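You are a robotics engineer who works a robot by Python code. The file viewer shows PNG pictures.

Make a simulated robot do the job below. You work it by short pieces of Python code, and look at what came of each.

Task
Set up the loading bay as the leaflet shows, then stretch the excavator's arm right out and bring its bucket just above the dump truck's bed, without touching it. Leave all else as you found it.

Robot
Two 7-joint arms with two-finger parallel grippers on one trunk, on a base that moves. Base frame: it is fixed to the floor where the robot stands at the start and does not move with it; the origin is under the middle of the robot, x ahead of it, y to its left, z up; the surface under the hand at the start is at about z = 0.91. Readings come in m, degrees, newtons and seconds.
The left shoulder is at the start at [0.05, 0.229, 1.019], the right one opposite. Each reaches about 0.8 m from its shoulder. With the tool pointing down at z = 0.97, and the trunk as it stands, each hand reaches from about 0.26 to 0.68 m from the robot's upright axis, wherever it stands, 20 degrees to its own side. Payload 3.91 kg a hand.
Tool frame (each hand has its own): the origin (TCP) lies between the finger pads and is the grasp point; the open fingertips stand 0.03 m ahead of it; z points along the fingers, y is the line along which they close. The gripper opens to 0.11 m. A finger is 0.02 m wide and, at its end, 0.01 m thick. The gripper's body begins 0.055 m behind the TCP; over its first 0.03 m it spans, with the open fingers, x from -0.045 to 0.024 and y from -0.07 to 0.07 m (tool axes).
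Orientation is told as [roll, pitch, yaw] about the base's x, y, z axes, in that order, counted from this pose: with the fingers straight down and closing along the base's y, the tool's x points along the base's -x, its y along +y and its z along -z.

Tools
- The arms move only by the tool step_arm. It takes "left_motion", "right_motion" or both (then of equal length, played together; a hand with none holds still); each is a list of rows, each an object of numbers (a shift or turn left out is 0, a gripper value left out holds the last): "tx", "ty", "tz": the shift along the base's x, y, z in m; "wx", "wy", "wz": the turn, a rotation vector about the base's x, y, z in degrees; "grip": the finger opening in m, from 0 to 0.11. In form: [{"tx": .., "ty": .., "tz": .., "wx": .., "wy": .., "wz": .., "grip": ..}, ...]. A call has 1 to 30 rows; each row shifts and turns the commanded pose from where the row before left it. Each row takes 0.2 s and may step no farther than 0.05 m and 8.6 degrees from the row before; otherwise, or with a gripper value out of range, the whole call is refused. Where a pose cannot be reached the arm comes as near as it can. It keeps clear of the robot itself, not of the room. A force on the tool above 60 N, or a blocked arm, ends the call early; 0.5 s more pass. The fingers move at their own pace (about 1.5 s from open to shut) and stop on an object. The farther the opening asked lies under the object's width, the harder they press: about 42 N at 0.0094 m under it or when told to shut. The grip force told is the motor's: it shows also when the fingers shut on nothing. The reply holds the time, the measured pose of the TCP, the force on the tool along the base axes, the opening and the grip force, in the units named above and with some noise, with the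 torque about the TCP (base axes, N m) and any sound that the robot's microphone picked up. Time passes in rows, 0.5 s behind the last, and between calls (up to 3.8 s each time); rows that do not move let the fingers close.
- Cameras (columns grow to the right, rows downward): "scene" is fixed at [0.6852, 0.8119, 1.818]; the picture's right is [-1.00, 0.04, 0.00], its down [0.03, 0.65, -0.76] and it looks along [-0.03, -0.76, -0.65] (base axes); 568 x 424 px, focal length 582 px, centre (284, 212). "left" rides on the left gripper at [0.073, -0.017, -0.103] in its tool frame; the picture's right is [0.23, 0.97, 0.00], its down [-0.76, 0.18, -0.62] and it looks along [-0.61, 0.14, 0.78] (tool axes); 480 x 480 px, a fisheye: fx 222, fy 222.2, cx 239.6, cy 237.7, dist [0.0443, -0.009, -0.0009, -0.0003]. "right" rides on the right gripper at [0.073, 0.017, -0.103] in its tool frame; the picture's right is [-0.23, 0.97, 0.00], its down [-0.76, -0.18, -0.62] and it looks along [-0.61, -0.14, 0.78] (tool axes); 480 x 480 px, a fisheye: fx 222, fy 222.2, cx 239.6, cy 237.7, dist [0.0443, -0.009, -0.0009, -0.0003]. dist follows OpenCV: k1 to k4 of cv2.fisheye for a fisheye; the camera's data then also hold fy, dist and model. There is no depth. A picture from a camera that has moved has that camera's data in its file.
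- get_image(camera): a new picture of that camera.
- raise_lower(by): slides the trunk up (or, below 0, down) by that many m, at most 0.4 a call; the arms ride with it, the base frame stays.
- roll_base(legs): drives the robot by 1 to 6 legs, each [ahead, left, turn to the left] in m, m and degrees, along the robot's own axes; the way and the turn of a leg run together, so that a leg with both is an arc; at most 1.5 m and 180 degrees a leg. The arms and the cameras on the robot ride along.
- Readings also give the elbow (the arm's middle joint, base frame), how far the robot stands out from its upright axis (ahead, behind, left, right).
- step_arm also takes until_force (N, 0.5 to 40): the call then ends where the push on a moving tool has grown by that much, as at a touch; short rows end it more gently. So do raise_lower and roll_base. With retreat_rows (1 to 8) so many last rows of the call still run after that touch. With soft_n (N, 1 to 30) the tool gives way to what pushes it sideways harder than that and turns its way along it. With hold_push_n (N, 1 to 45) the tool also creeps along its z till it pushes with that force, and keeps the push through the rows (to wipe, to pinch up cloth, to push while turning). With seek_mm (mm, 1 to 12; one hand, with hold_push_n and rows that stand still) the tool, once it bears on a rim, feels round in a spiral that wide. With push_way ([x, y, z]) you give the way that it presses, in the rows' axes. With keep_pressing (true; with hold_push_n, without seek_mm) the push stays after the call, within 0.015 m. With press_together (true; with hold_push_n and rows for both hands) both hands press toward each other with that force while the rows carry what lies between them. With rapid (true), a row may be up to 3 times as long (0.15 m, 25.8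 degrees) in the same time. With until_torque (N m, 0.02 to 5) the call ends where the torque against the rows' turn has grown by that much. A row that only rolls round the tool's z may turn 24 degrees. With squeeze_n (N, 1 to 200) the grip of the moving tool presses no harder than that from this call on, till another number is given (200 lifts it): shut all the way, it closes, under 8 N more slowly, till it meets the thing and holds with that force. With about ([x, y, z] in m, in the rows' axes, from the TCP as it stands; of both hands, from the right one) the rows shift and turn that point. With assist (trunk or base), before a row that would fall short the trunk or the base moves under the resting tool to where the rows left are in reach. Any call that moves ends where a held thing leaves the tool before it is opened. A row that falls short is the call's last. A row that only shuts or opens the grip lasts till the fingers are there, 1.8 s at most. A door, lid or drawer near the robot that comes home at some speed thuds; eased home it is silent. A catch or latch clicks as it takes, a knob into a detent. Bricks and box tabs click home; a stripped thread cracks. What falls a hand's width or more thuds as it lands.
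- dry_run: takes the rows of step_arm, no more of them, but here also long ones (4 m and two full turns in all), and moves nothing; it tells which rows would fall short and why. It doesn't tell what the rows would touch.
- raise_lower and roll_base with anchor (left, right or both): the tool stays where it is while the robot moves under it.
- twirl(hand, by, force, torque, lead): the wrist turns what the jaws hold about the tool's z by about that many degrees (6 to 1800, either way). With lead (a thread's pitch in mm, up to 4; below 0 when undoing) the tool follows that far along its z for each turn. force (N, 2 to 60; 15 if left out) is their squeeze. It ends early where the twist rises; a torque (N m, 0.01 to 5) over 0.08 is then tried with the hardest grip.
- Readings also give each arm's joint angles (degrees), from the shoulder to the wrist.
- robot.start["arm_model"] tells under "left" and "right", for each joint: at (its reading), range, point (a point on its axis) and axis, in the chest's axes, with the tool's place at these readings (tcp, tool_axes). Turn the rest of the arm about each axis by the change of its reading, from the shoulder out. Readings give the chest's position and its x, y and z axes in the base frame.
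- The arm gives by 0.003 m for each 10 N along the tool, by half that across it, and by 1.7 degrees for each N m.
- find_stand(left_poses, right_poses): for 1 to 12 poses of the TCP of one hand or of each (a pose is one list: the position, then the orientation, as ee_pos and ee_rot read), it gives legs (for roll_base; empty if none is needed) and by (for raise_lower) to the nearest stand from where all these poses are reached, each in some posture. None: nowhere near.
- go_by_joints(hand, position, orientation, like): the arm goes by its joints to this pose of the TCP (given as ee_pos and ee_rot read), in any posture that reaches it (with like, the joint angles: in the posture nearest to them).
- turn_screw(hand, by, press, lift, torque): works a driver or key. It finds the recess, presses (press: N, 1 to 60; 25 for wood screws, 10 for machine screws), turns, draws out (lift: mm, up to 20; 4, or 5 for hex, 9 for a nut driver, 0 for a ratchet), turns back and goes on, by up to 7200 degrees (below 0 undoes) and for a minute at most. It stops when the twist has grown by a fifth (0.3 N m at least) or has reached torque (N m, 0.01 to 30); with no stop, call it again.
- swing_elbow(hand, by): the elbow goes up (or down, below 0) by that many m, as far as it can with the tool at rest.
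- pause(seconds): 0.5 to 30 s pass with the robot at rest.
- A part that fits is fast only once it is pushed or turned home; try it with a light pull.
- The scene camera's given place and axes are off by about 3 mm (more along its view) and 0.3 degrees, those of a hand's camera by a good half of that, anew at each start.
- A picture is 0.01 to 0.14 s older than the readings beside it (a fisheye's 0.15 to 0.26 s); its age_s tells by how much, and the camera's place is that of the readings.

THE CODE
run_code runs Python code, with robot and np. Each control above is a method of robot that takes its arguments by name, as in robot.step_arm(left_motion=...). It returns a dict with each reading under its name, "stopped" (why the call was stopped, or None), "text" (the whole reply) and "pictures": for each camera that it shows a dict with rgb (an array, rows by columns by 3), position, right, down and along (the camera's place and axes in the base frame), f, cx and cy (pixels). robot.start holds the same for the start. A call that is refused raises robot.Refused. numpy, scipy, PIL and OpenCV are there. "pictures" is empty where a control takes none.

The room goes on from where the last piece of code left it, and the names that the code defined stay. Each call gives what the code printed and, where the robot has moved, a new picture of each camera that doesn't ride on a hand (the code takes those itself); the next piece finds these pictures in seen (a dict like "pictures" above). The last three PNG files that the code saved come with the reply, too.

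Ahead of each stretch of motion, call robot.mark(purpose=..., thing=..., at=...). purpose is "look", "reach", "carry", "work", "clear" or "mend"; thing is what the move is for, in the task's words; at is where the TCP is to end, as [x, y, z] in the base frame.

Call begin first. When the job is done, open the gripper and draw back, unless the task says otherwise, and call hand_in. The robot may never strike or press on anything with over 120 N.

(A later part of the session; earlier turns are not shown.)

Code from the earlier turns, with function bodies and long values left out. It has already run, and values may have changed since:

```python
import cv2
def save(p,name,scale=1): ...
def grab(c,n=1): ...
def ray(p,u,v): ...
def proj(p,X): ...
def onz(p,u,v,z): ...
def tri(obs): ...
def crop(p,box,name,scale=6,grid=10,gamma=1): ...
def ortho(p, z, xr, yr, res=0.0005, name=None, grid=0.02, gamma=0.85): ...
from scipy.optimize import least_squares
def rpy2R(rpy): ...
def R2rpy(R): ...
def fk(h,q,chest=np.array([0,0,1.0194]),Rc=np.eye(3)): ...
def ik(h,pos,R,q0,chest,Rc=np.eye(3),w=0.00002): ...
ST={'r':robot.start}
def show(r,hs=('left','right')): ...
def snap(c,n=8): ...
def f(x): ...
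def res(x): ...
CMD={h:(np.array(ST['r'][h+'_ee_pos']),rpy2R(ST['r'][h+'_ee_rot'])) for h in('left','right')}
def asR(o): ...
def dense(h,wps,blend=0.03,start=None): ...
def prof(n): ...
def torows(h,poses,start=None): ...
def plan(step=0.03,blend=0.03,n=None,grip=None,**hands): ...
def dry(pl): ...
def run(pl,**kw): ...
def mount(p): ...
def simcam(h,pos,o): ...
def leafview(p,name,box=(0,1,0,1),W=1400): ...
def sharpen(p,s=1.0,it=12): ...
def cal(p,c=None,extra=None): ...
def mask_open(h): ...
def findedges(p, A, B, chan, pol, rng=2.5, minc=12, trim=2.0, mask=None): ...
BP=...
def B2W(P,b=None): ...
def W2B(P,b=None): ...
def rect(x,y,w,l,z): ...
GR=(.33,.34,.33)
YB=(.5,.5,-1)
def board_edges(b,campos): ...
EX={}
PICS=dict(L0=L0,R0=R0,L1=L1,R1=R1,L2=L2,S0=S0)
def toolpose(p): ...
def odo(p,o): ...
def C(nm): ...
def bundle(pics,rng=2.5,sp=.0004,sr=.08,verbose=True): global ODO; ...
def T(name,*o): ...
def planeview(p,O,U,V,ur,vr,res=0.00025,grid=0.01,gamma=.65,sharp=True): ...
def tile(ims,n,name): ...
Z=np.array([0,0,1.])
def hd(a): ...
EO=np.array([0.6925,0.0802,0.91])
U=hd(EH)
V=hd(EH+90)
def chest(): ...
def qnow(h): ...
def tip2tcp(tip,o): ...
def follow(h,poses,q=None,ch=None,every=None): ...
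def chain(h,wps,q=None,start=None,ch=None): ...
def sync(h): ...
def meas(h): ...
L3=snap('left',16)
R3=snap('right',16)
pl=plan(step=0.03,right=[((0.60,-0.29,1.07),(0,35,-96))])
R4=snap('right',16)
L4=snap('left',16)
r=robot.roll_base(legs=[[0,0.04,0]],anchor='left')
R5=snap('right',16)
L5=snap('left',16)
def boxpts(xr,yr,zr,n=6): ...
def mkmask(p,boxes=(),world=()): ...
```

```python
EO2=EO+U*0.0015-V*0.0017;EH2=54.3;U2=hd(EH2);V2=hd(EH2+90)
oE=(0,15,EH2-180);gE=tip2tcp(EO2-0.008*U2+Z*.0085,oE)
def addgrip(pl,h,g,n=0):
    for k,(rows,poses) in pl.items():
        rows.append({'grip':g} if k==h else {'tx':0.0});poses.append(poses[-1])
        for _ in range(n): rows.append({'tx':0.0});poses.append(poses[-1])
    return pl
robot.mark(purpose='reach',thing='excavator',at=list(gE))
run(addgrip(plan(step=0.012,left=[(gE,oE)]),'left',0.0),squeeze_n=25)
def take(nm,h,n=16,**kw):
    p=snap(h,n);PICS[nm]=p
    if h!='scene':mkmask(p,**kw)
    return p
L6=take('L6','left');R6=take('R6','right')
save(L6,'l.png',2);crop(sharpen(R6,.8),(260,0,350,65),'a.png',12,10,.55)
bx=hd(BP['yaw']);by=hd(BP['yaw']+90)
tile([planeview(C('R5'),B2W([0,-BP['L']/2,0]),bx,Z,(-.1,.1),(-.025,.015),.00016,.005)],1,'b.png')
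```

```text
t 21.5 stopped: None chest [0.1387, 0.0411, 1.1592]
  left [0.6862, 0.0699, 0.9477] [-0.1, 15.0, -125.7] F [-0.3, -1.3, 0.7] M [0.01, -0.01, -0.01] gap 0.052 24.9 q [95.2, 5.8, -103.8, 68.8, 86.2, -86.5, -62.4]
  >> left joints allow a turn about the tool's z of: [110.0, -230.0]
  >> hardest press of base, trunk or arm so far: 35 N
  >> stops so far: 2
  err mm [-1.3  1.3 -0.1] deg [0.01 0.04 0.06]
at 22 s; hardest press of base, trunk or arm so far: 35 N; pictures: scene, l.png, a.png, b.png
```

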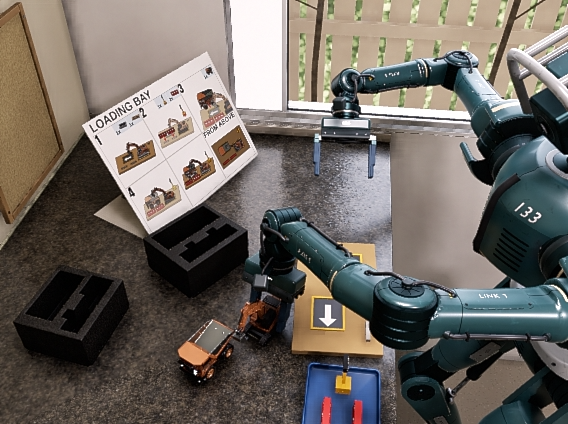

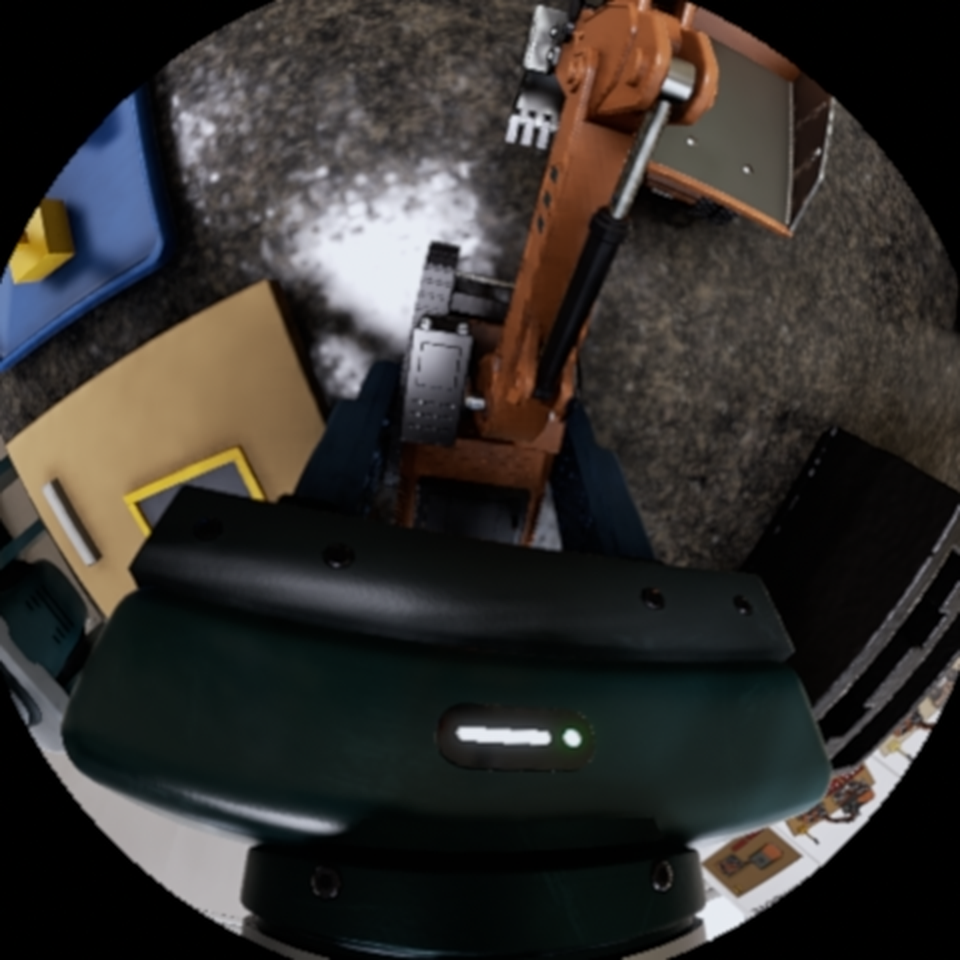

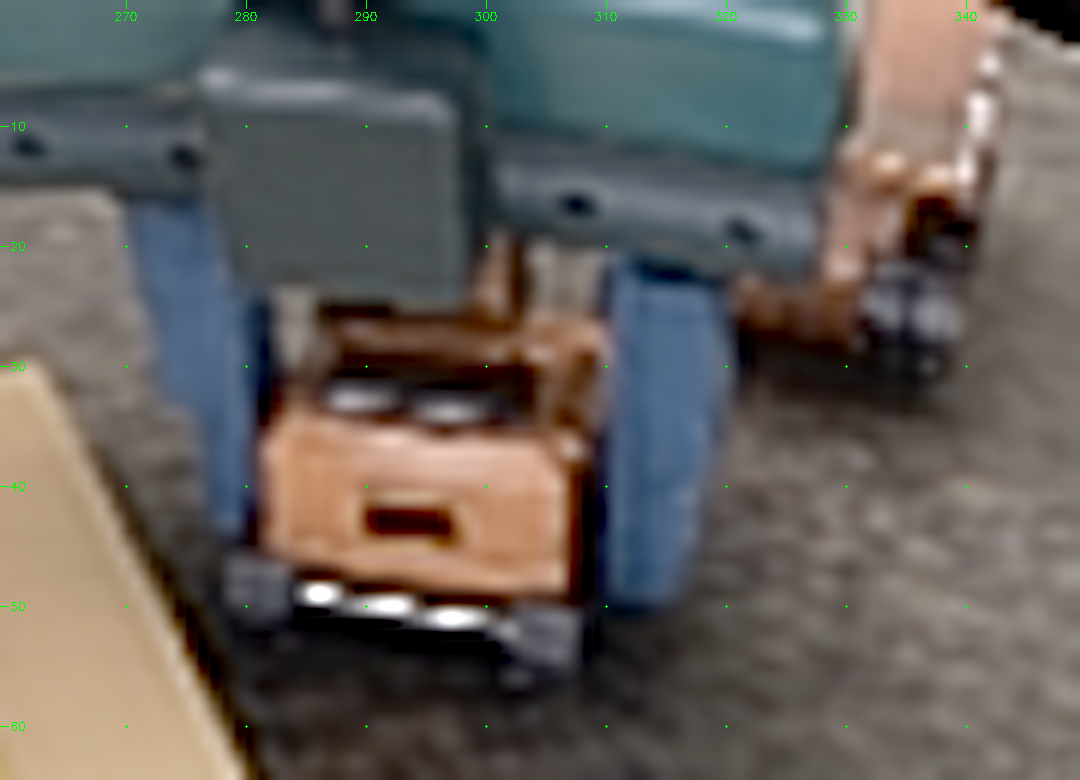

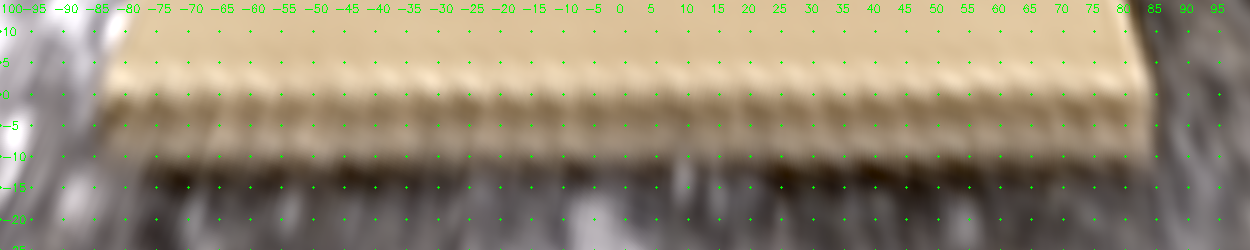

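```python
def locate(nm,rng=3,verbose=True,sp=.0012,sr=.15):
    # camera pose of one picture against the fixed board
    p=PICS[nm];se=np.r_[[sp]*3,[np.radians(sr)]*3,.3]
    for rg in(rng,1.5):
        q=C(nm);A,Cc,meta=board_edges(BP,p['position']);o=[]
        for i in range(len(A)):
            for t,u,n in findedges(q,A[i],Cc[i],meta[i][0],meta[i][1],rg,mask=p.get('mask'),minc=10): o.append((i,t,*u,*n,meta[i][2]))
        o=np.array(o);i=o[:,0].astype(int);X=A[i]+o[:,1:2]*(Cc[i]-A[i])
        def dd(e): return ((proj(cal(p,extra=e[:6]),X)-o[:,2:4])*o[:,4:6]).sum(1)-e[6]*((o[:,6]==1)|(o[:,6]==3))
        def res(e):
            d=dd(e);return np.r_[np.sign(d)*np.sqrt(np.log1p((d/.4)**2))*.4/.6,e/se]
        s=least_squares(res,np.r_[EX.get(nm,np.zeros(6)),0],x_scale=se);EX[nm]=s.x[:6]
    if verbose: print(nm,len(o),'med %.2f'%np.median(np.abs(dd(s.x))),'bias %.2f'%s.x[6],'tool',TP(nm)[0],R2rpy(TP(nm)[1]).round(2),'vs reading',((TP(nm)[0]-toolpose(p)[0])*1000).round(1))
    p['obs']=o
def TP(nm):
    q=C(nm);m=cal(simcam(q['cam'],(0,0,0),np.eye(3)))
    R=np.stack([q['right'],q['down'],q['along']],1)@np.stack([m['right'],m['down'],m['along']],1).T
    return q['position']-R@m['position'],R
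locate('L6');locate('L5');print(CMD['left'][0])
g6=TP('L6');CMD['left']=(0.5*(g6[0]+toolpose(L6)[0]),CMD['left'][1])
relE=np.array([(g6[0]-EO2)@U2,g6[0][2]-(BP['z']-.0115)]);print(relE)
oB=(0,15,BP['yaw']-90);pB=B2W([BP['ex'],BP['ey']+relE[0],relE[1]])
robot.mark(purpose='carry',thing='excavator',at=list(pB))
pl=plan(step=0.022,blend=.02,left=[(CMD['left'][0]+Z*.045,oE),(pB+Z*.035,oB),(pB+Z*.008,oB)])
follow('left',pl['left'][1]);run(pl)
L7=take('L7','left');R7=take('R7','right')
save(L7,'l.png',2);save(R7,'r.png',2)
```

```text
L6 337 med 0.19 bias 0.42 tool [0.6843 0.0693 0.9482] [   0.11   15.07 -125.64] vs reading [0.1 0.2 0.9]
L5 388 med 0.10 bias 0.35 tool [0.679  0.0606 0.9764] [   0.19   15.01 -124.39] vs reading [-0.2  0.2  0.5]
[0.6856 0.0677 0.9475]
[-0.0152  0.0388]
   15 [ 0.515 -0.07   0.968] [ 97. -14. -99.  76.  98. -96.  -7.] 0.0 0.0 elbow [0.48 0.18 1.19]
t 25.0 stopped: None chest [0.1388, 0.0411, 1.1592]
  left [0.5164, -0.072, 0.9675] [0.2, 15.2, -95.9] F [-0.7, -0.5, -1.4] M [-0.03, 0.0, 0.01] gap 0.0522 24.6 q [97.4, -13.8, -99.3, 76.0, 97.6, -96.2, -7.4]
  >> left joints allow a turn about the tool's z of: [160.0, -180.0]
  >> hardest press of base, trunk or arm so far: 35 N
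  >> stops so far: 2
  err mm [ 2.3 -0.8 -1.5] deg [ 0.12 -0.21 -0.07]
at 25 s; hardest press of base, trunk or arm so far: 35 N; pictures: scene, l.png, r.png
```

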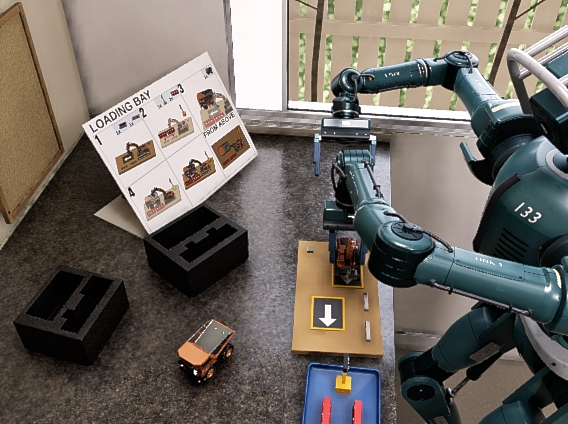

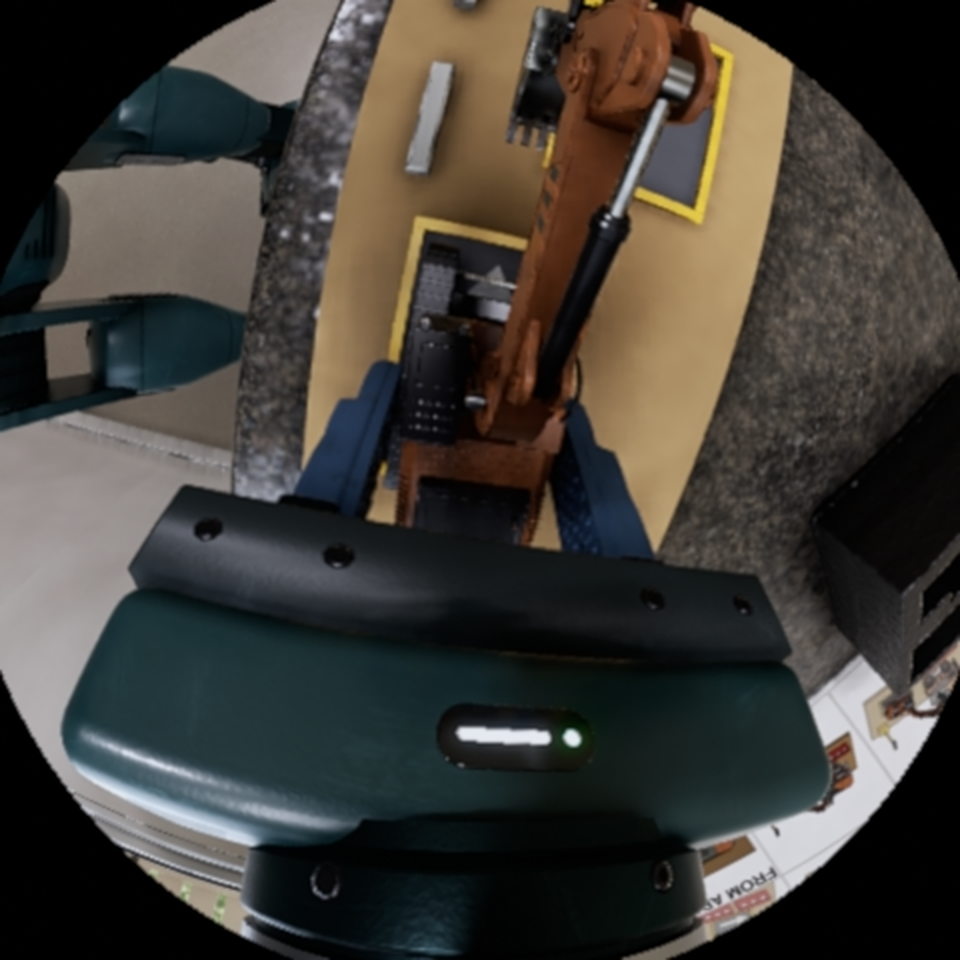

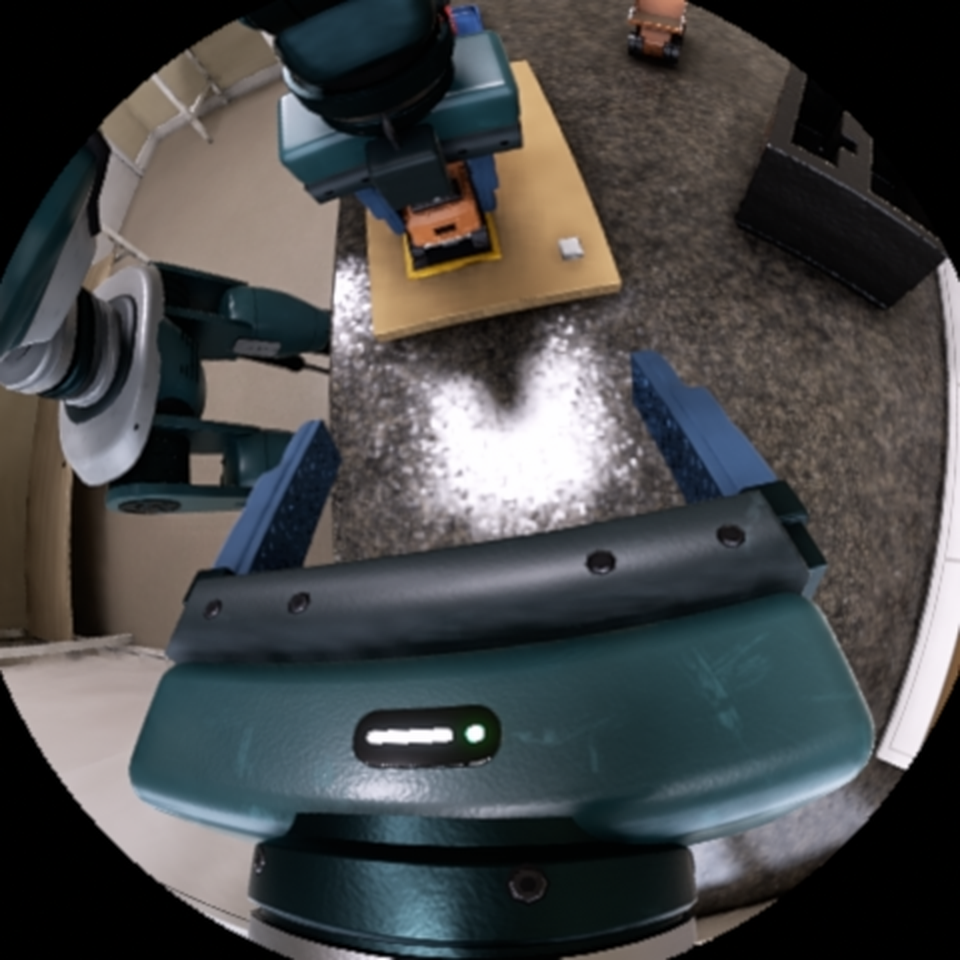

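```python
def blank(p,*polys):
    for pl_ in polys: cv2.fillPoly(p['mask'],[np.int32(pl_)],0)
blank(L7,[(262,0),(360,0),(360,62),(328,70),(295,200),(280,280),(195,265),(202,175),(213,120),(258,128),(270,80),(250,75)])
blank(R7,[(110,0),(255,0),(263,75),(250,80),(250,105),(243,108),(247,126),(206,134),(200,118),(135,95)])
locate('L7');locate('R7');print(pB,W2B(TP('L7')[0])-W2B(pB))
O=B2W([BP['ex'],BP['ey'],0])
tile([planeview(C(n),O+Z*z,bx,by,(-.045,.045),(-.06,.06),.0002,gamma=.5) for n in('L7','R7') for z in(.0033,.016,.023)],3,'b.png')
```

```text
L7 649 med 0.13 bias 0.30 tool [ 0.5154 -0.073   0.9717] [  0.26  15.06 -95.86] vs reading [-1.7 -1.9  5.4]
R7 176 med 0.08 bias -0.04 tool [ 0.5056 -0.2714  1.0486] [  0.27  48.99 -95.94] vs reading [-0.  -0.4  0.6]
[ 0.5147 -0.0702  0.9597] [ 0.0009 -0.0027  0.0119]
at 25 s; hardest press of base, trunk or arm so far: 35 N; pictures: b.png
```

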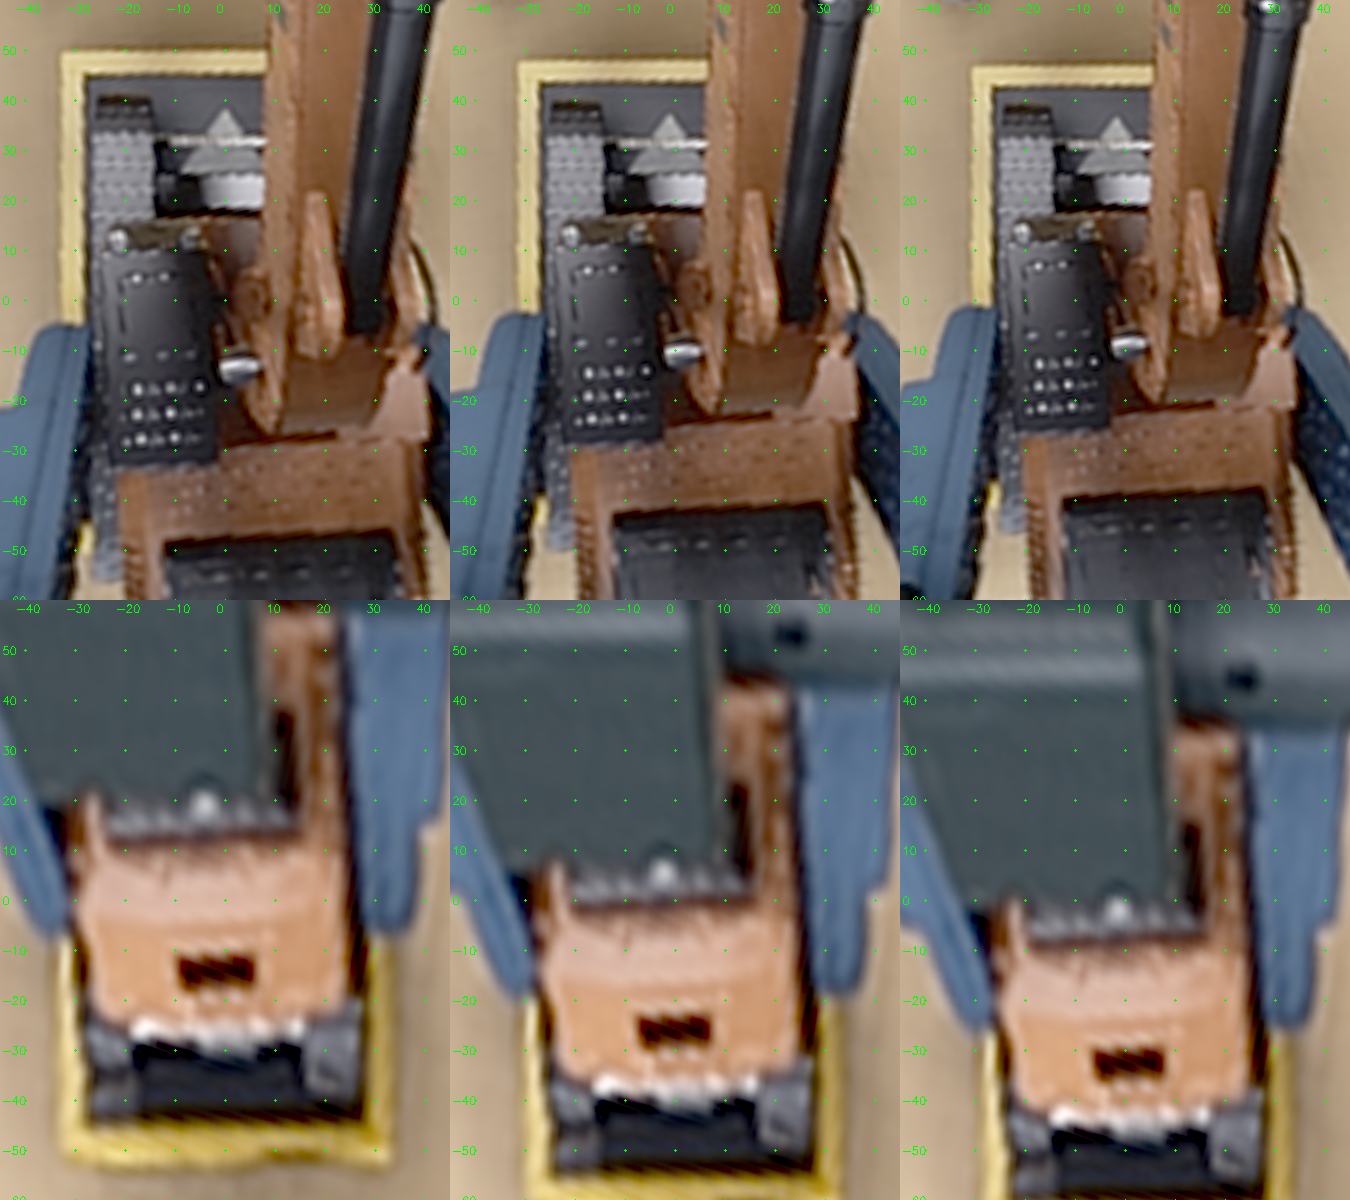

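```python
p0=CMD['left'][0];d=-0.0008*bx+0.003*by
poses=[(p0+d*.7-Z*.001,rpy2R(oB)),(p0+d-Z*.003,rpy2R(oB))]+[(p0+d-Z*(.003+.002*i),rpy2R(oB)) for i in range(1,7)]
def mk(h,poses): return {h:(torows(h,poses),list(poses))}
run(mk('left',poses),until_force=4)
L8=take('L8','left');R8=take('R8','right');L8['mask']=L7['mask'];R8['mask']=R7['mask'];EX['L8']=EX['L7'].copy()
locate('L8');locate('R8');print(W2B(TP('L8')[0])-W2B(pB))
tile([planeview(C(n),O+Z*z,bx,by,(-.045,.045),(-.06,.06),.0002,gamma=.5) for n in('L8','R8') for z in(.0033,.008,.015)],3,'b.png')
save(R8,'r.png',2)
```

```text
t 26.6 stopped: stopped in row 5 (left hand): the force on the tool changed by as much as was asked; the commanded pose now lies on the row's line, as far along as the tool got chest [0.1386, 0.0411, 1.1591]
  left [0.5169, -0.0683, 0.9613] [0.2, 15.1, -95.9] F [1.2, -0.4, 0.2] M [-0.06, 0.07, -0.02] gap 0.0522 24.4 q [96.8, -13.2, -99.6, 76.9, 97.1, -95.7, -7.1]
  >> left joints allow a turn about the tool's z of: [160.0, -180.0]
  >> hardest press of base, trunk or arm so far: 35 N
  >> stops so far: 2
  >> stopped in row 5 (left hand): the force on the tool changed by as much as was asked; the commanded pose now lies on the row's line, as far along as the tool got
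L8 695 med 0.12 bias 0.24 tool [ 0.5151 -0.0696  0.9622] [  0.28  15.03 -95.85] vs reading [ 0.1 -0.4  0.9]
R8 173 med 0.10 bias -0.10 tool [ 0.5055 -0.2719  1.0485] [  0.29  48.97 -95.93] vs reading [ 0.1 -0.8  0.5]
[0.0003 0.0007 0.0025]
at 27 s; hardest press of base, trunk or arm so far: 35 N; pictures: scene, b.png, r.png
```

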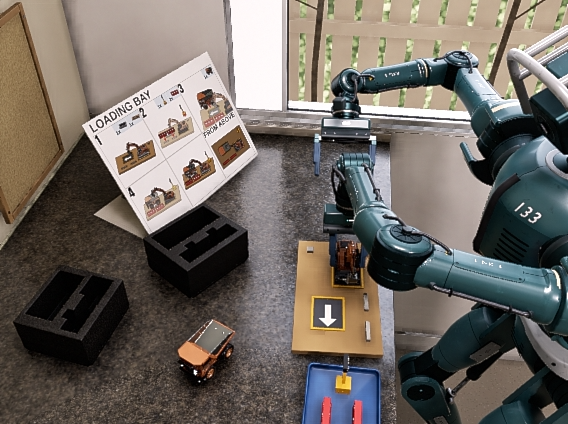

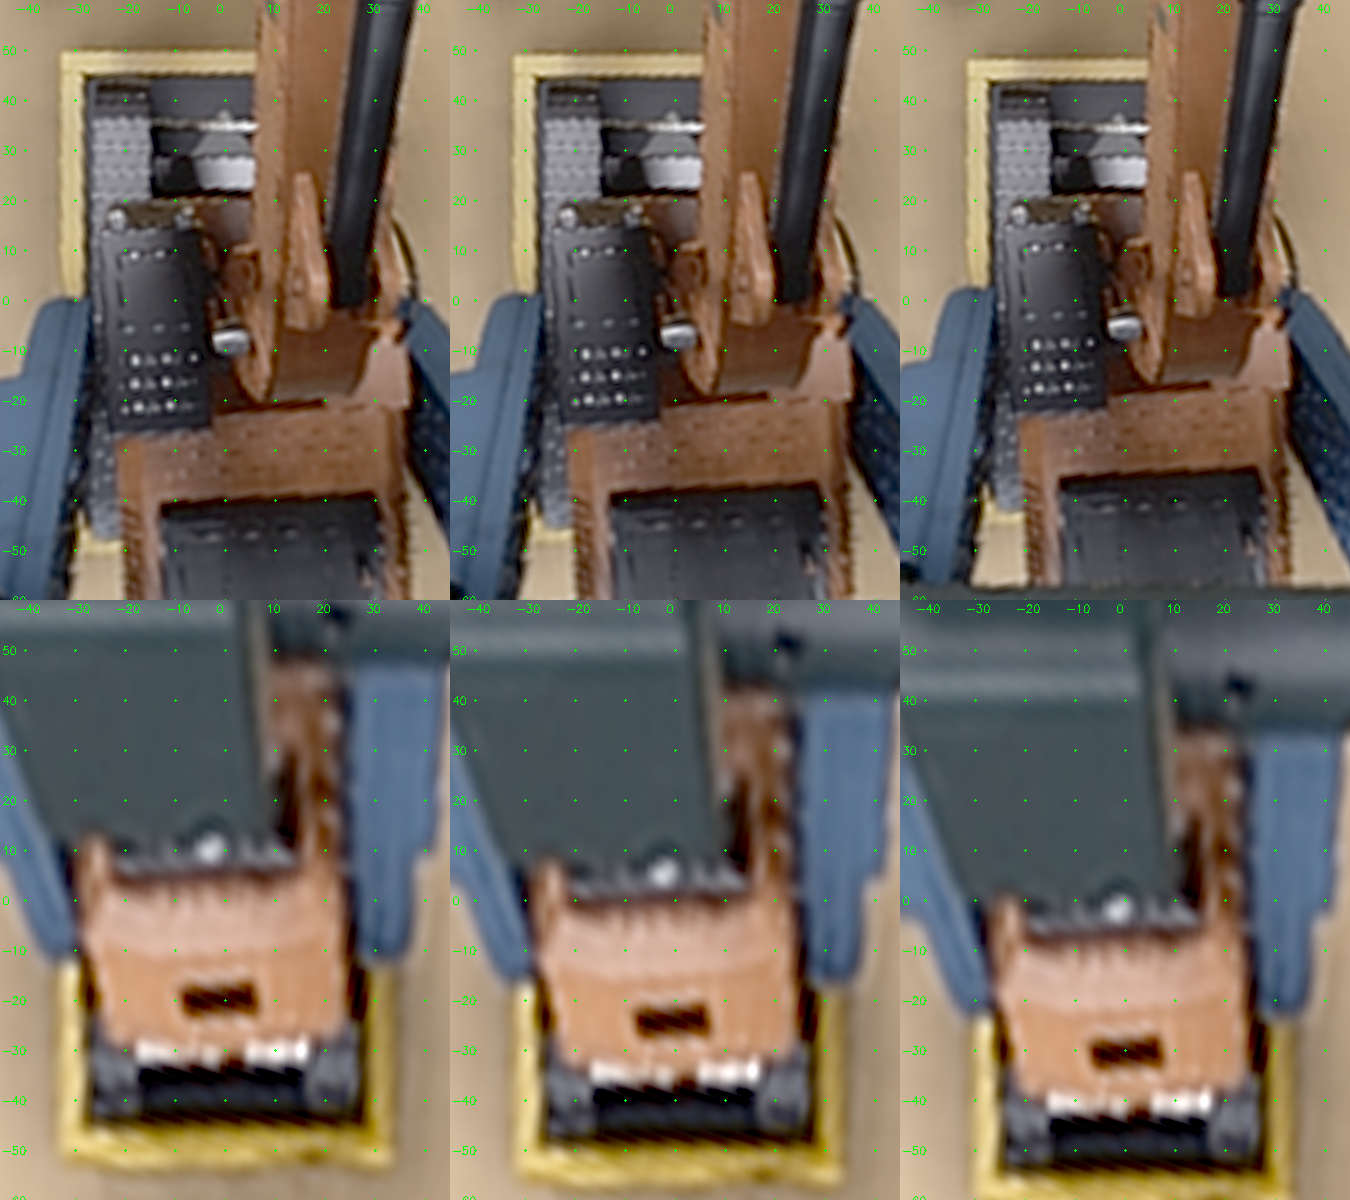

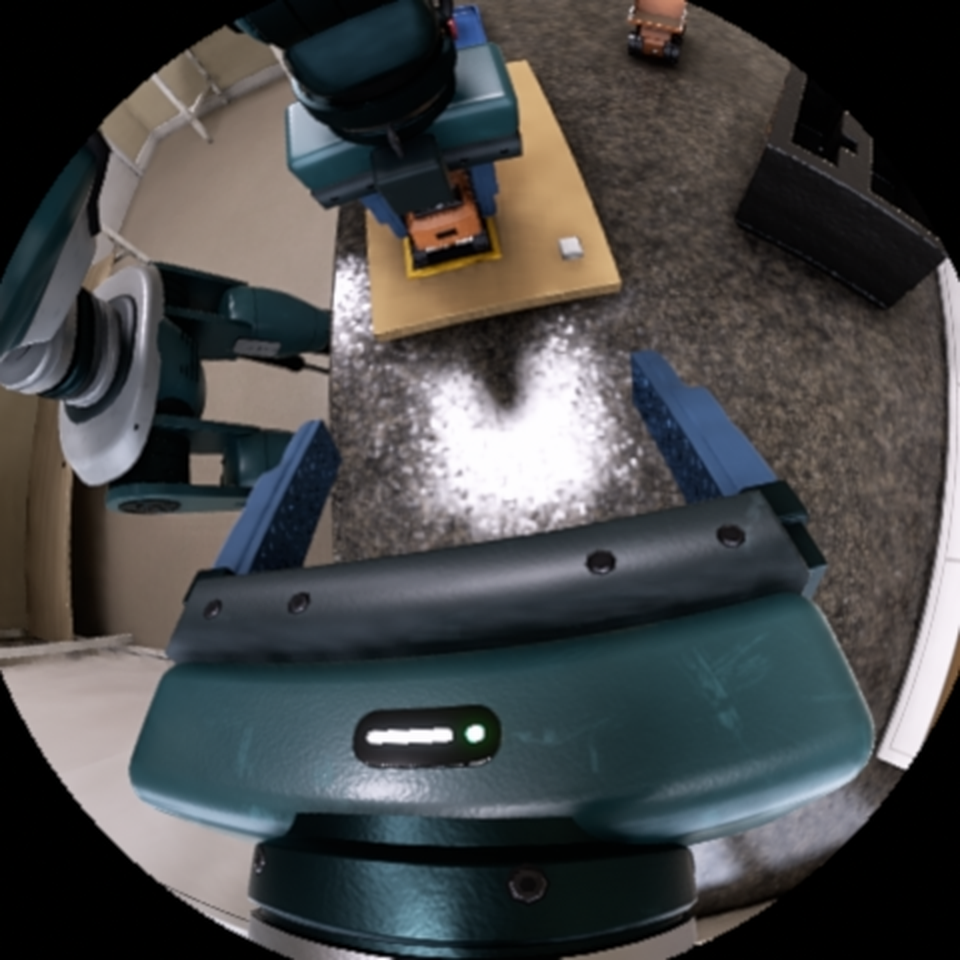

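```python
L9=take('L9','left');L9['mask']=L7['mask'];locate('L9');print(L9['age_s'],L8['age_s'],np.abs(L9['rgbf']-L8['rgbf']).mean())
r=robot.get_image(camera='left');print(r.keys())
TO=np.array([0.56,0.27,0.91])
ims=[planeview(C(n),TO+Z*z,-by,bx,(-.085,.085),(-.055,.065),.00025,gamma=.8) for n in('L1','L2','S0') for z in(.018,.028)]
tile(ims,2,'a.png')
ims=[planeview(C(n),TO+Z*z,-by,bx,(-.085,.085),(-.055,.065),.00025,gamma=.8) for n in('L0','R1','L5') for z in(.018,.028)]
tile(ims,2,'b.png')
```

```text
L9 681 med 0.12 bias 0.28 tool [ 0.5152 -0.0696  0.9624] [  0.17  15.03 -95.91] vs reading [ 0.2 -0.4  1. ]
0.204 0.204 0.3152821
dict_keys(['stopped', 'text', 'taken', 'pictures'])
at 27 s; hardest press of base, trunk or arm so far: 35 N; pictures: a.png, b.png
```

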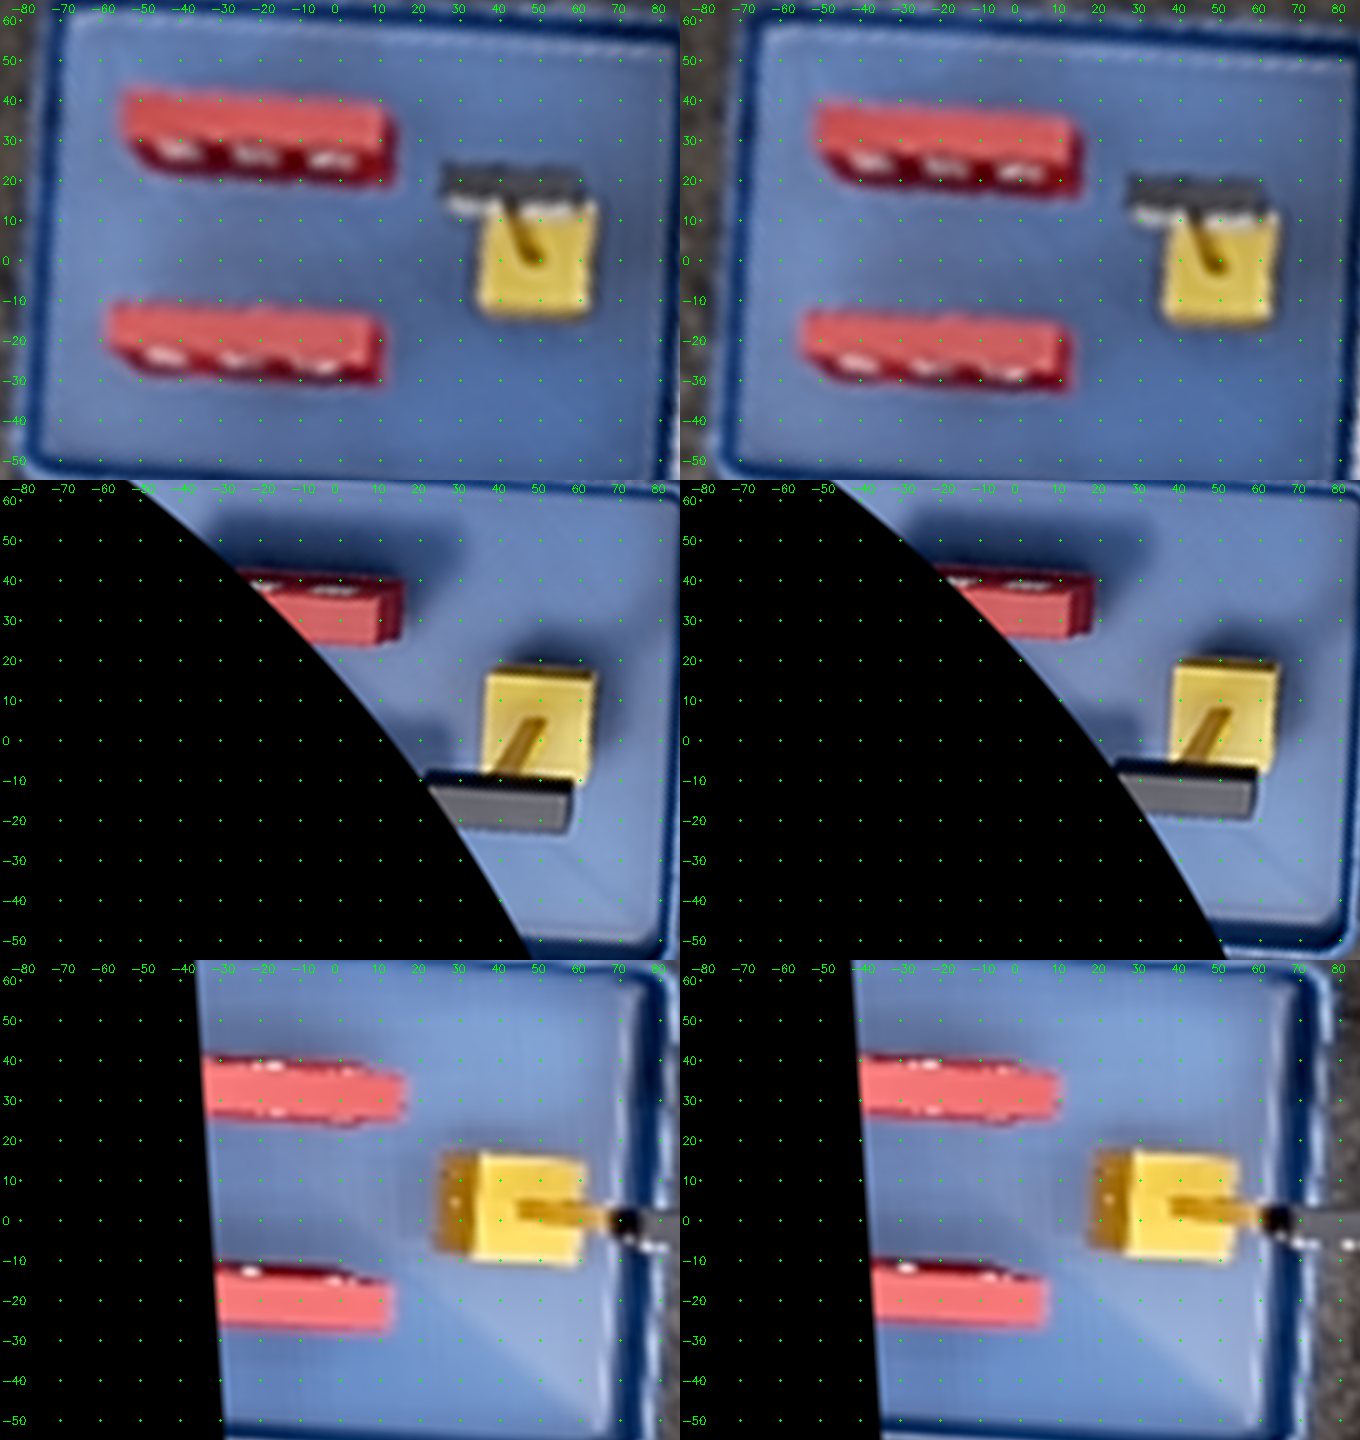

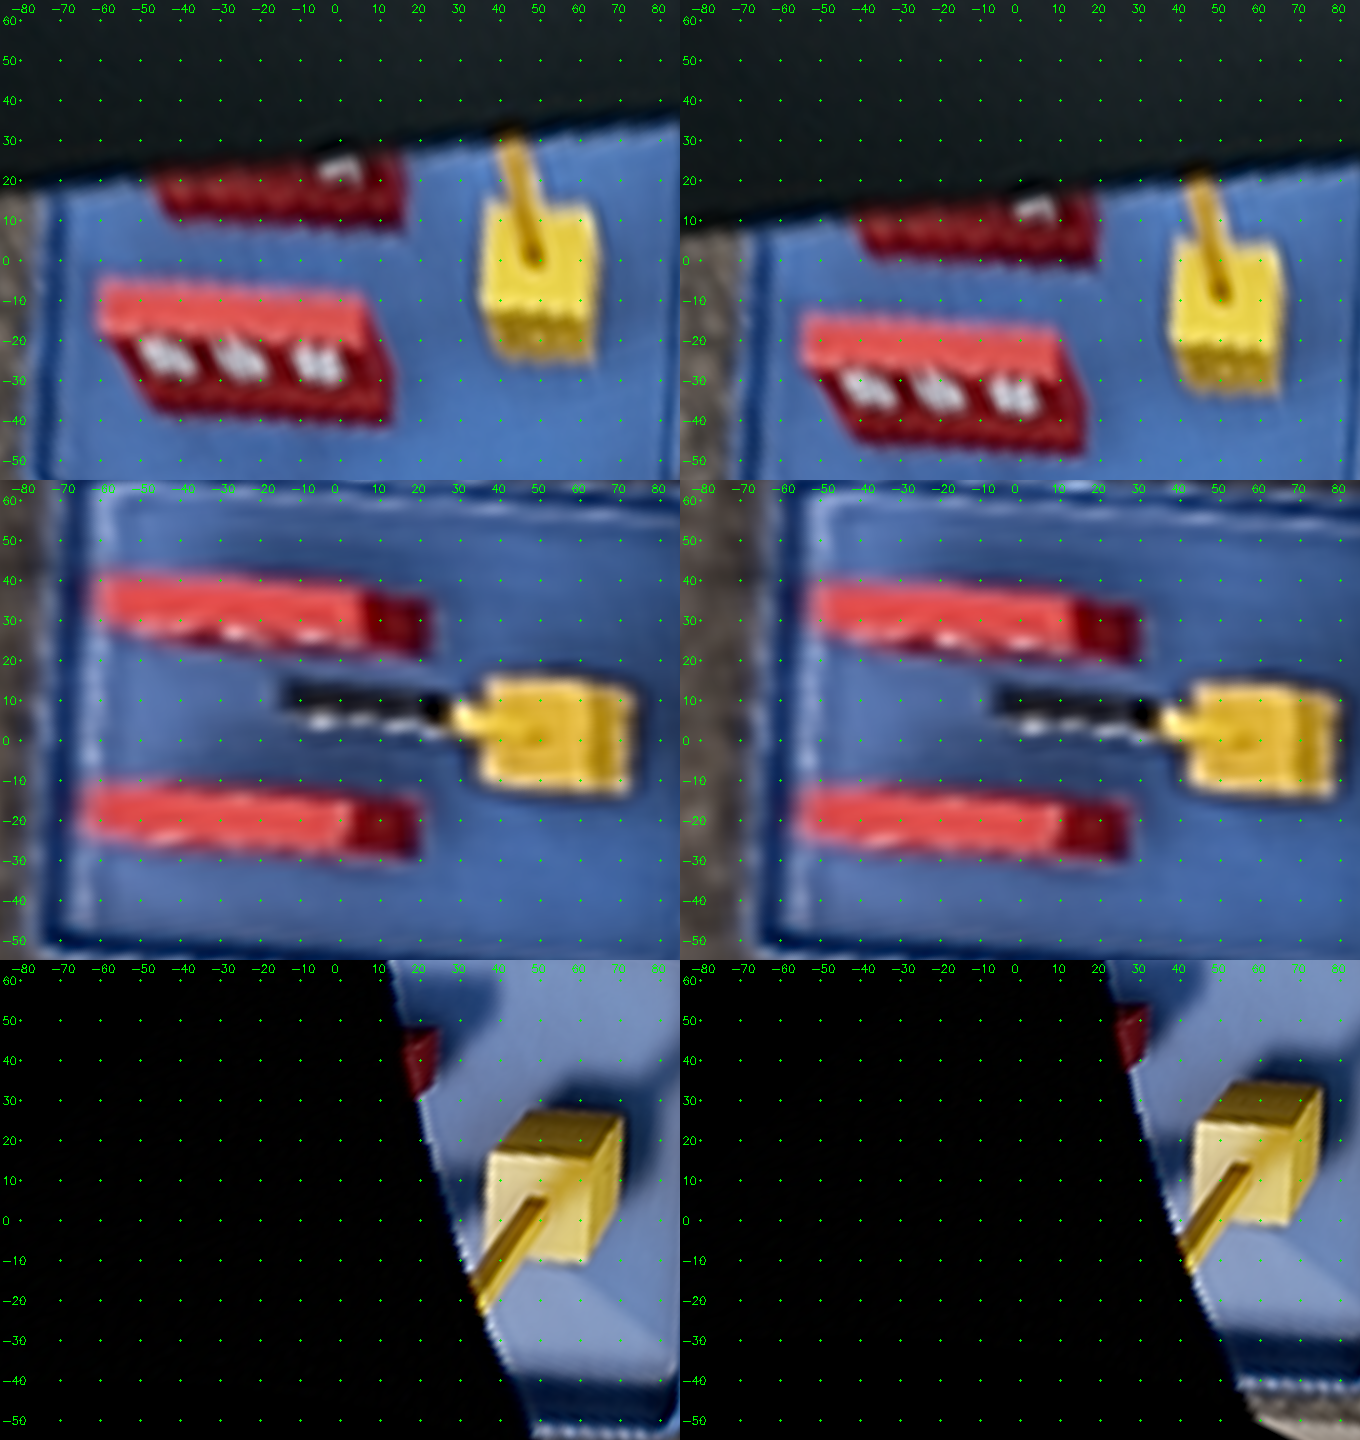

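```python
def box_edges(b,campos,chan,inner=None):
    # b: x,y,yaw,w,l,z0,z1 ; silhouette edges, oriented so that the normal points inward
    R=np.stack([hd(b['yaw']),hd(b['yaw']+90),Z],1);c=np.array([b['x'],b['y'],(b['z0']+b['z1'])/2]);h=np.array([b['w'],b['l'],b['z1']-b['z0']])/2
    cl=R.T@(campos-c);E=[]
    for a in range(3):
        i,j=(a+1)%3,(a+2)%3
        for si in(-1,1):
            for sj in(-1,1):
                P=np.zeros(3);P[i]=si*h[i];P[j]=sj*h[j];Q=P.copy();P[a]=-h[a];Q[a]=h[a]
                vi=si*cl[i]>h[i];vj=sj*cl[j]>h[j]
                E.append((c+R@P,c+R@Q,int(vi)+int(vj)))
    return E,c
def fitbox(b,names,chan,free,rngs=(3,1.5,1.2),minc=8,inner=False,usemask=False,bias=False):
    b=dict(b);b.setdefault('bias',0.)
    for rg in rngs:
        O_=[]
        for nm in names:
            q=C(nm);E,c=box_edges(b,q['position'],chan)
            for k,(P,Q,v) in enumerate(E):
                if v==1:
                    a,bb,cc=proj(q,P),proj(q,Q),proj(q,c);d=bb-a;sg=np.sign(np.array([d[1],-d[0]])@(cc-proj(q,(P+Q)/2)))
                    O_+=[(q,k,t,u,n*sg,1) for t,u,n in findedges(q,P,Q,chan,sg,rg,minc,1.5,q.get('mask') if usemask else None)]
                elif v==2 and inner: O_+=[(q,k,t,u,n,0) for t,u,n in findedges(q,P,Q,GR,None,rg,minc,1.5,q.get('mask') if usemask else None)]
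        def dd(x):
            b2=dict(b,**dict(zip(free,x)));E,_=box_edges(b2,np.zeros(3),chan)
            return np.array([(proj(q,E[k][0]+t*(E[k][1]-E[k][0]))-u)@n-b2['bias']*s for q,k,t,u,n,s in O_])
        x0=np.array([b[k] for k in free]);sc=np.array([3 if k=='yaw' else .5 if k=='bias' else .005 for k in free])
        s=least_squares(lambda x:np.r_[dd(x)/.4,(x-x0)/sc],x0,x_scale=sc,loss='cauchy');b.update({k:float(v) for k,v in zip(free,s.x)})
    print({k:round(v,4) for k,v in b.items()},len(O_),'med %.2f'%np.median(np.abs(dd(s.x))));return b
RB=(1,0,-1)
m=TO-by*.0493+bx*.003;ALL=['x','y','yaw','w','l','z0','z1']
MB=fitbox(dict(x=m[0],y=m[1],yaw=-8.5,w=.026,l=.026,z0=.912,z1=.927),['L0','R0','L1','R1','L2','L5','L4','S0'],YB,ALL)
m=TO+by*.022-bx*.019
B1=fitbox(dict(x=m[0],y=m[1],yaw=-8.5,w=.013,l=.064,z0=.912,z1=.936),['L0','R0','L1','R1','S0'],RB,ALL)
m=TO+by*.0205+bx*.033
B2=fitbox(dict(x=m[0],y=m[1],yaw=-9,w=.013,l=.064,z0=.912,z1=.936),['L1','R1','S0','L2'],RB,ALL)
oM=(0,0,MB['yaw']-90);gM=np.array([MB['x'],MB['y'],MB['z0']+.003+.03])
pM=B2W([BP['sx'],BP['sy'],.033]);oM2=(0,0,BP['yaw']-180)
chain('left',[(gM+Z*.1,oM),(gM,oM),(pM+Z*.05,oM2),(pM,oM2)]);
```

```text
{'x': 0.557, 'y': 0.2214, 'yaw': -9.1389, 'w': 0.0249, 'l': 0.0259, 'z0': 0.9104, 'z1': 0.9273, 'bias': 0.0} 410 med 0.18
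{'x': 0.5425, 'y': 0.2959, 'yaw': -8.9663, 'w': 0.0138, 'l': 0.0635, 'z0': 0.9105, 'z1': 0.935, 'bias': 0.0} 281 med 0.12
{'x': 0.595, 'y': 0.2883, 'yaw': -9.5021, 'w': 0.0148, 'l': 0.0641, 'z0': 0.9074, 'z1': 0.9301, 'bias': 0.0} 191 med 0.17
   7 [0.557 0.221 1.043] [103.  47. -92. 111. 101. -94. -35.] 0.0 0.0 elbow [0.41 0.48 1.21]
   2 [0.557 0.221 0.943] [ 93.  47. -98. 112.  89. -84. -34.] 0.0 0.0 elbow [0.41 0.48 1.17]
   8 [ 0.59  -0.119  1.004] [  95.  -17.  -91.   55.   96.  -91. -114.] 0.0 0.0 elbow [0.48 0.16 1.19]
   1 [ 0.59  -0.119  0.954] [  90.  -17.  -94.   55.   93.  -87. -114.] 0.0 0.0 elbow [0.48 0.16 1.16]
at 27 s; hardest press of base, trunk or arm so far: 35 N; pictures: none, as the robot has not moved
```

```python
def prof(n):
    v=np.ones(n)
    if n>=7: v[0]=.4;v[1]=.8;v[-1]=.15;v[-2]=.45;v[-3]=.8
    elif n>=3: v[0]=.7;v[-1]=.35
    return np.cumsum(v)/v.sum()
def still(pl,n=1):
    for k,(rows,poses) in pl.items():
        for _ in range(n): rows.append({'tx':0.0});poses.append(poses[-1])
    return pl
def pregrip(pl,h,g):
    for k,(rows,poses) in pl.items():
        rows.insert(0,{'grip':g} if k==h else {'tx':0.0});poses.insert(0,CMD[k])
    return pl
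CMD['left']=(np.array([0.5155,-0.0693,0.9615]),rpy2R(oB))
p0=CMD['left'][0]
robot.mark(purpose='clear',thing='excavator',at=list(p0))
run(mk('left',[]) and pregrip({'left':([],[])},'left',0.066))
gM=np.array([MB['x'],MB['y'],0.9445]);oM=(0,0,-99.0)
robot.mark(purpose='reach',thing='light mast',at=list(gM))
pl=plan(step=0.035,blend=.035,left=[(p0+Z*.125-by*.005,(0,10,-96)),(gM+Z*.125-by*.03,oM),(gM+Z*.09,oM),(gM,oM)])
k=[i for i,(p,R) in enumerate(pl['left'][1]) if p[1]>0.05][0];pl['left'][0][k]['grip']=0.044
print(np.array([p for p,R in pl['left'][1]]).round(3));follow('left',pl['left'][1])
run(pl)
L10=take('L10','left');save(L10,'l.png',2);locate('L10')
tile([planeview(C('L10'),np.array([MB['x'],MB['y'],z]),hd(-9),hd(81),(-.04,.04),(-.04,.04),.00016,.005) for z in(.9145,.9273)],2,'a.png')
```

```text
t 27.2 stopped: None chest [0.1387, 0.0411, 1.1592]
  left [0.5169, -0.0682, 0.9613] [0.2, 15.1, -95.9] F [-0.8, -0.1, 0.2] M [-0.01, -0.02, 0.01] gap 0.0658 0.1 q [96.8, -13.1, -99.6, 76.9, 97.1, -95.7, -7.1]
  >> left joints allow a turn about the tool's z of: [160.0, -180.0]
  >> hardest press of base, trunk or arm so far: 35 N
  >> stops so far: 2
  err mm [-0.4  0.2 -0.3] deg [ 0.02 -0.08 -0.09]
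[[ 0.515 -0.07   0.975]
 [ 0.515 -0.071  1.002]
 [ 0.515 -0.072  1.036]
 [ 0.515 -0.071  1.068]
 [ 0.518 -0.055  1.083]
 [ 0.522 -0.023  1.083]
 [ 0.527  0.01   1.081]
 [ 0.532  0.044  1.079]
 [ 0.537  0.078  1.077]
 [ 0.542  0.111  1.075]
 [ 0.547  0.144  1.073]
 [ 0.552  0.177  1.068]
 [ 0.555  0.204  1.053]
 [ 0.557  0.218  1.025]
 [ 0.557  0.221  0.992]
 [ 0.557  0.221  0.965]
 [ 0.557  0.221  0.95 ]
 [ 0.557  0.221  0.944]]
   17 [0.557 0.221 0.944] [ 89.  47. -93. 112.  88. -87. -34.] 0.0 0.0 elbow [0.41 0.48 1.15]
t 31.2 stopped: None chest [0.1387, 0.0411, 1.1588]
  left [0.5567, 0.2231, 0.9451] [-0.1, 0.3, -98.9] F [0.2, 0.4, 0.3] M [-0.02, -0.01, -0.05] gap 0.0438 0.1 q [92.6, 47.6, -97.5, 112.5, 89.5, -84.4, -33.9]
  >> left joints allow a turn about the tool's z of: [130.0, -200.0]
  >> hardest press of base, trunk or arm so far: 35 N
  >> stops so far: 2
  err mm [0.4 2.1 1.5] deg [0.17 0.02 0.24]
Traceback (most recent call last):
  File "code29", line 25, in <module>
    L10=take('L10','left');save(L10,'l.png',2);locate('L10')
                                               ~~~~~~^^^^^^^
  File "code24", line 9, in locate
    o=np.array(o);i=o[:,0].astype(int);X=A[i]+o[:,1:2]*(Cc[i]-A[i])
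                    ~^^^^^
IndexError: too many indices for array: array is 1-dimensional, but 2 were indexed
at 31 s; hardest press of base, trunk or arm so far: 35 N; pictures: scene, l.png
```

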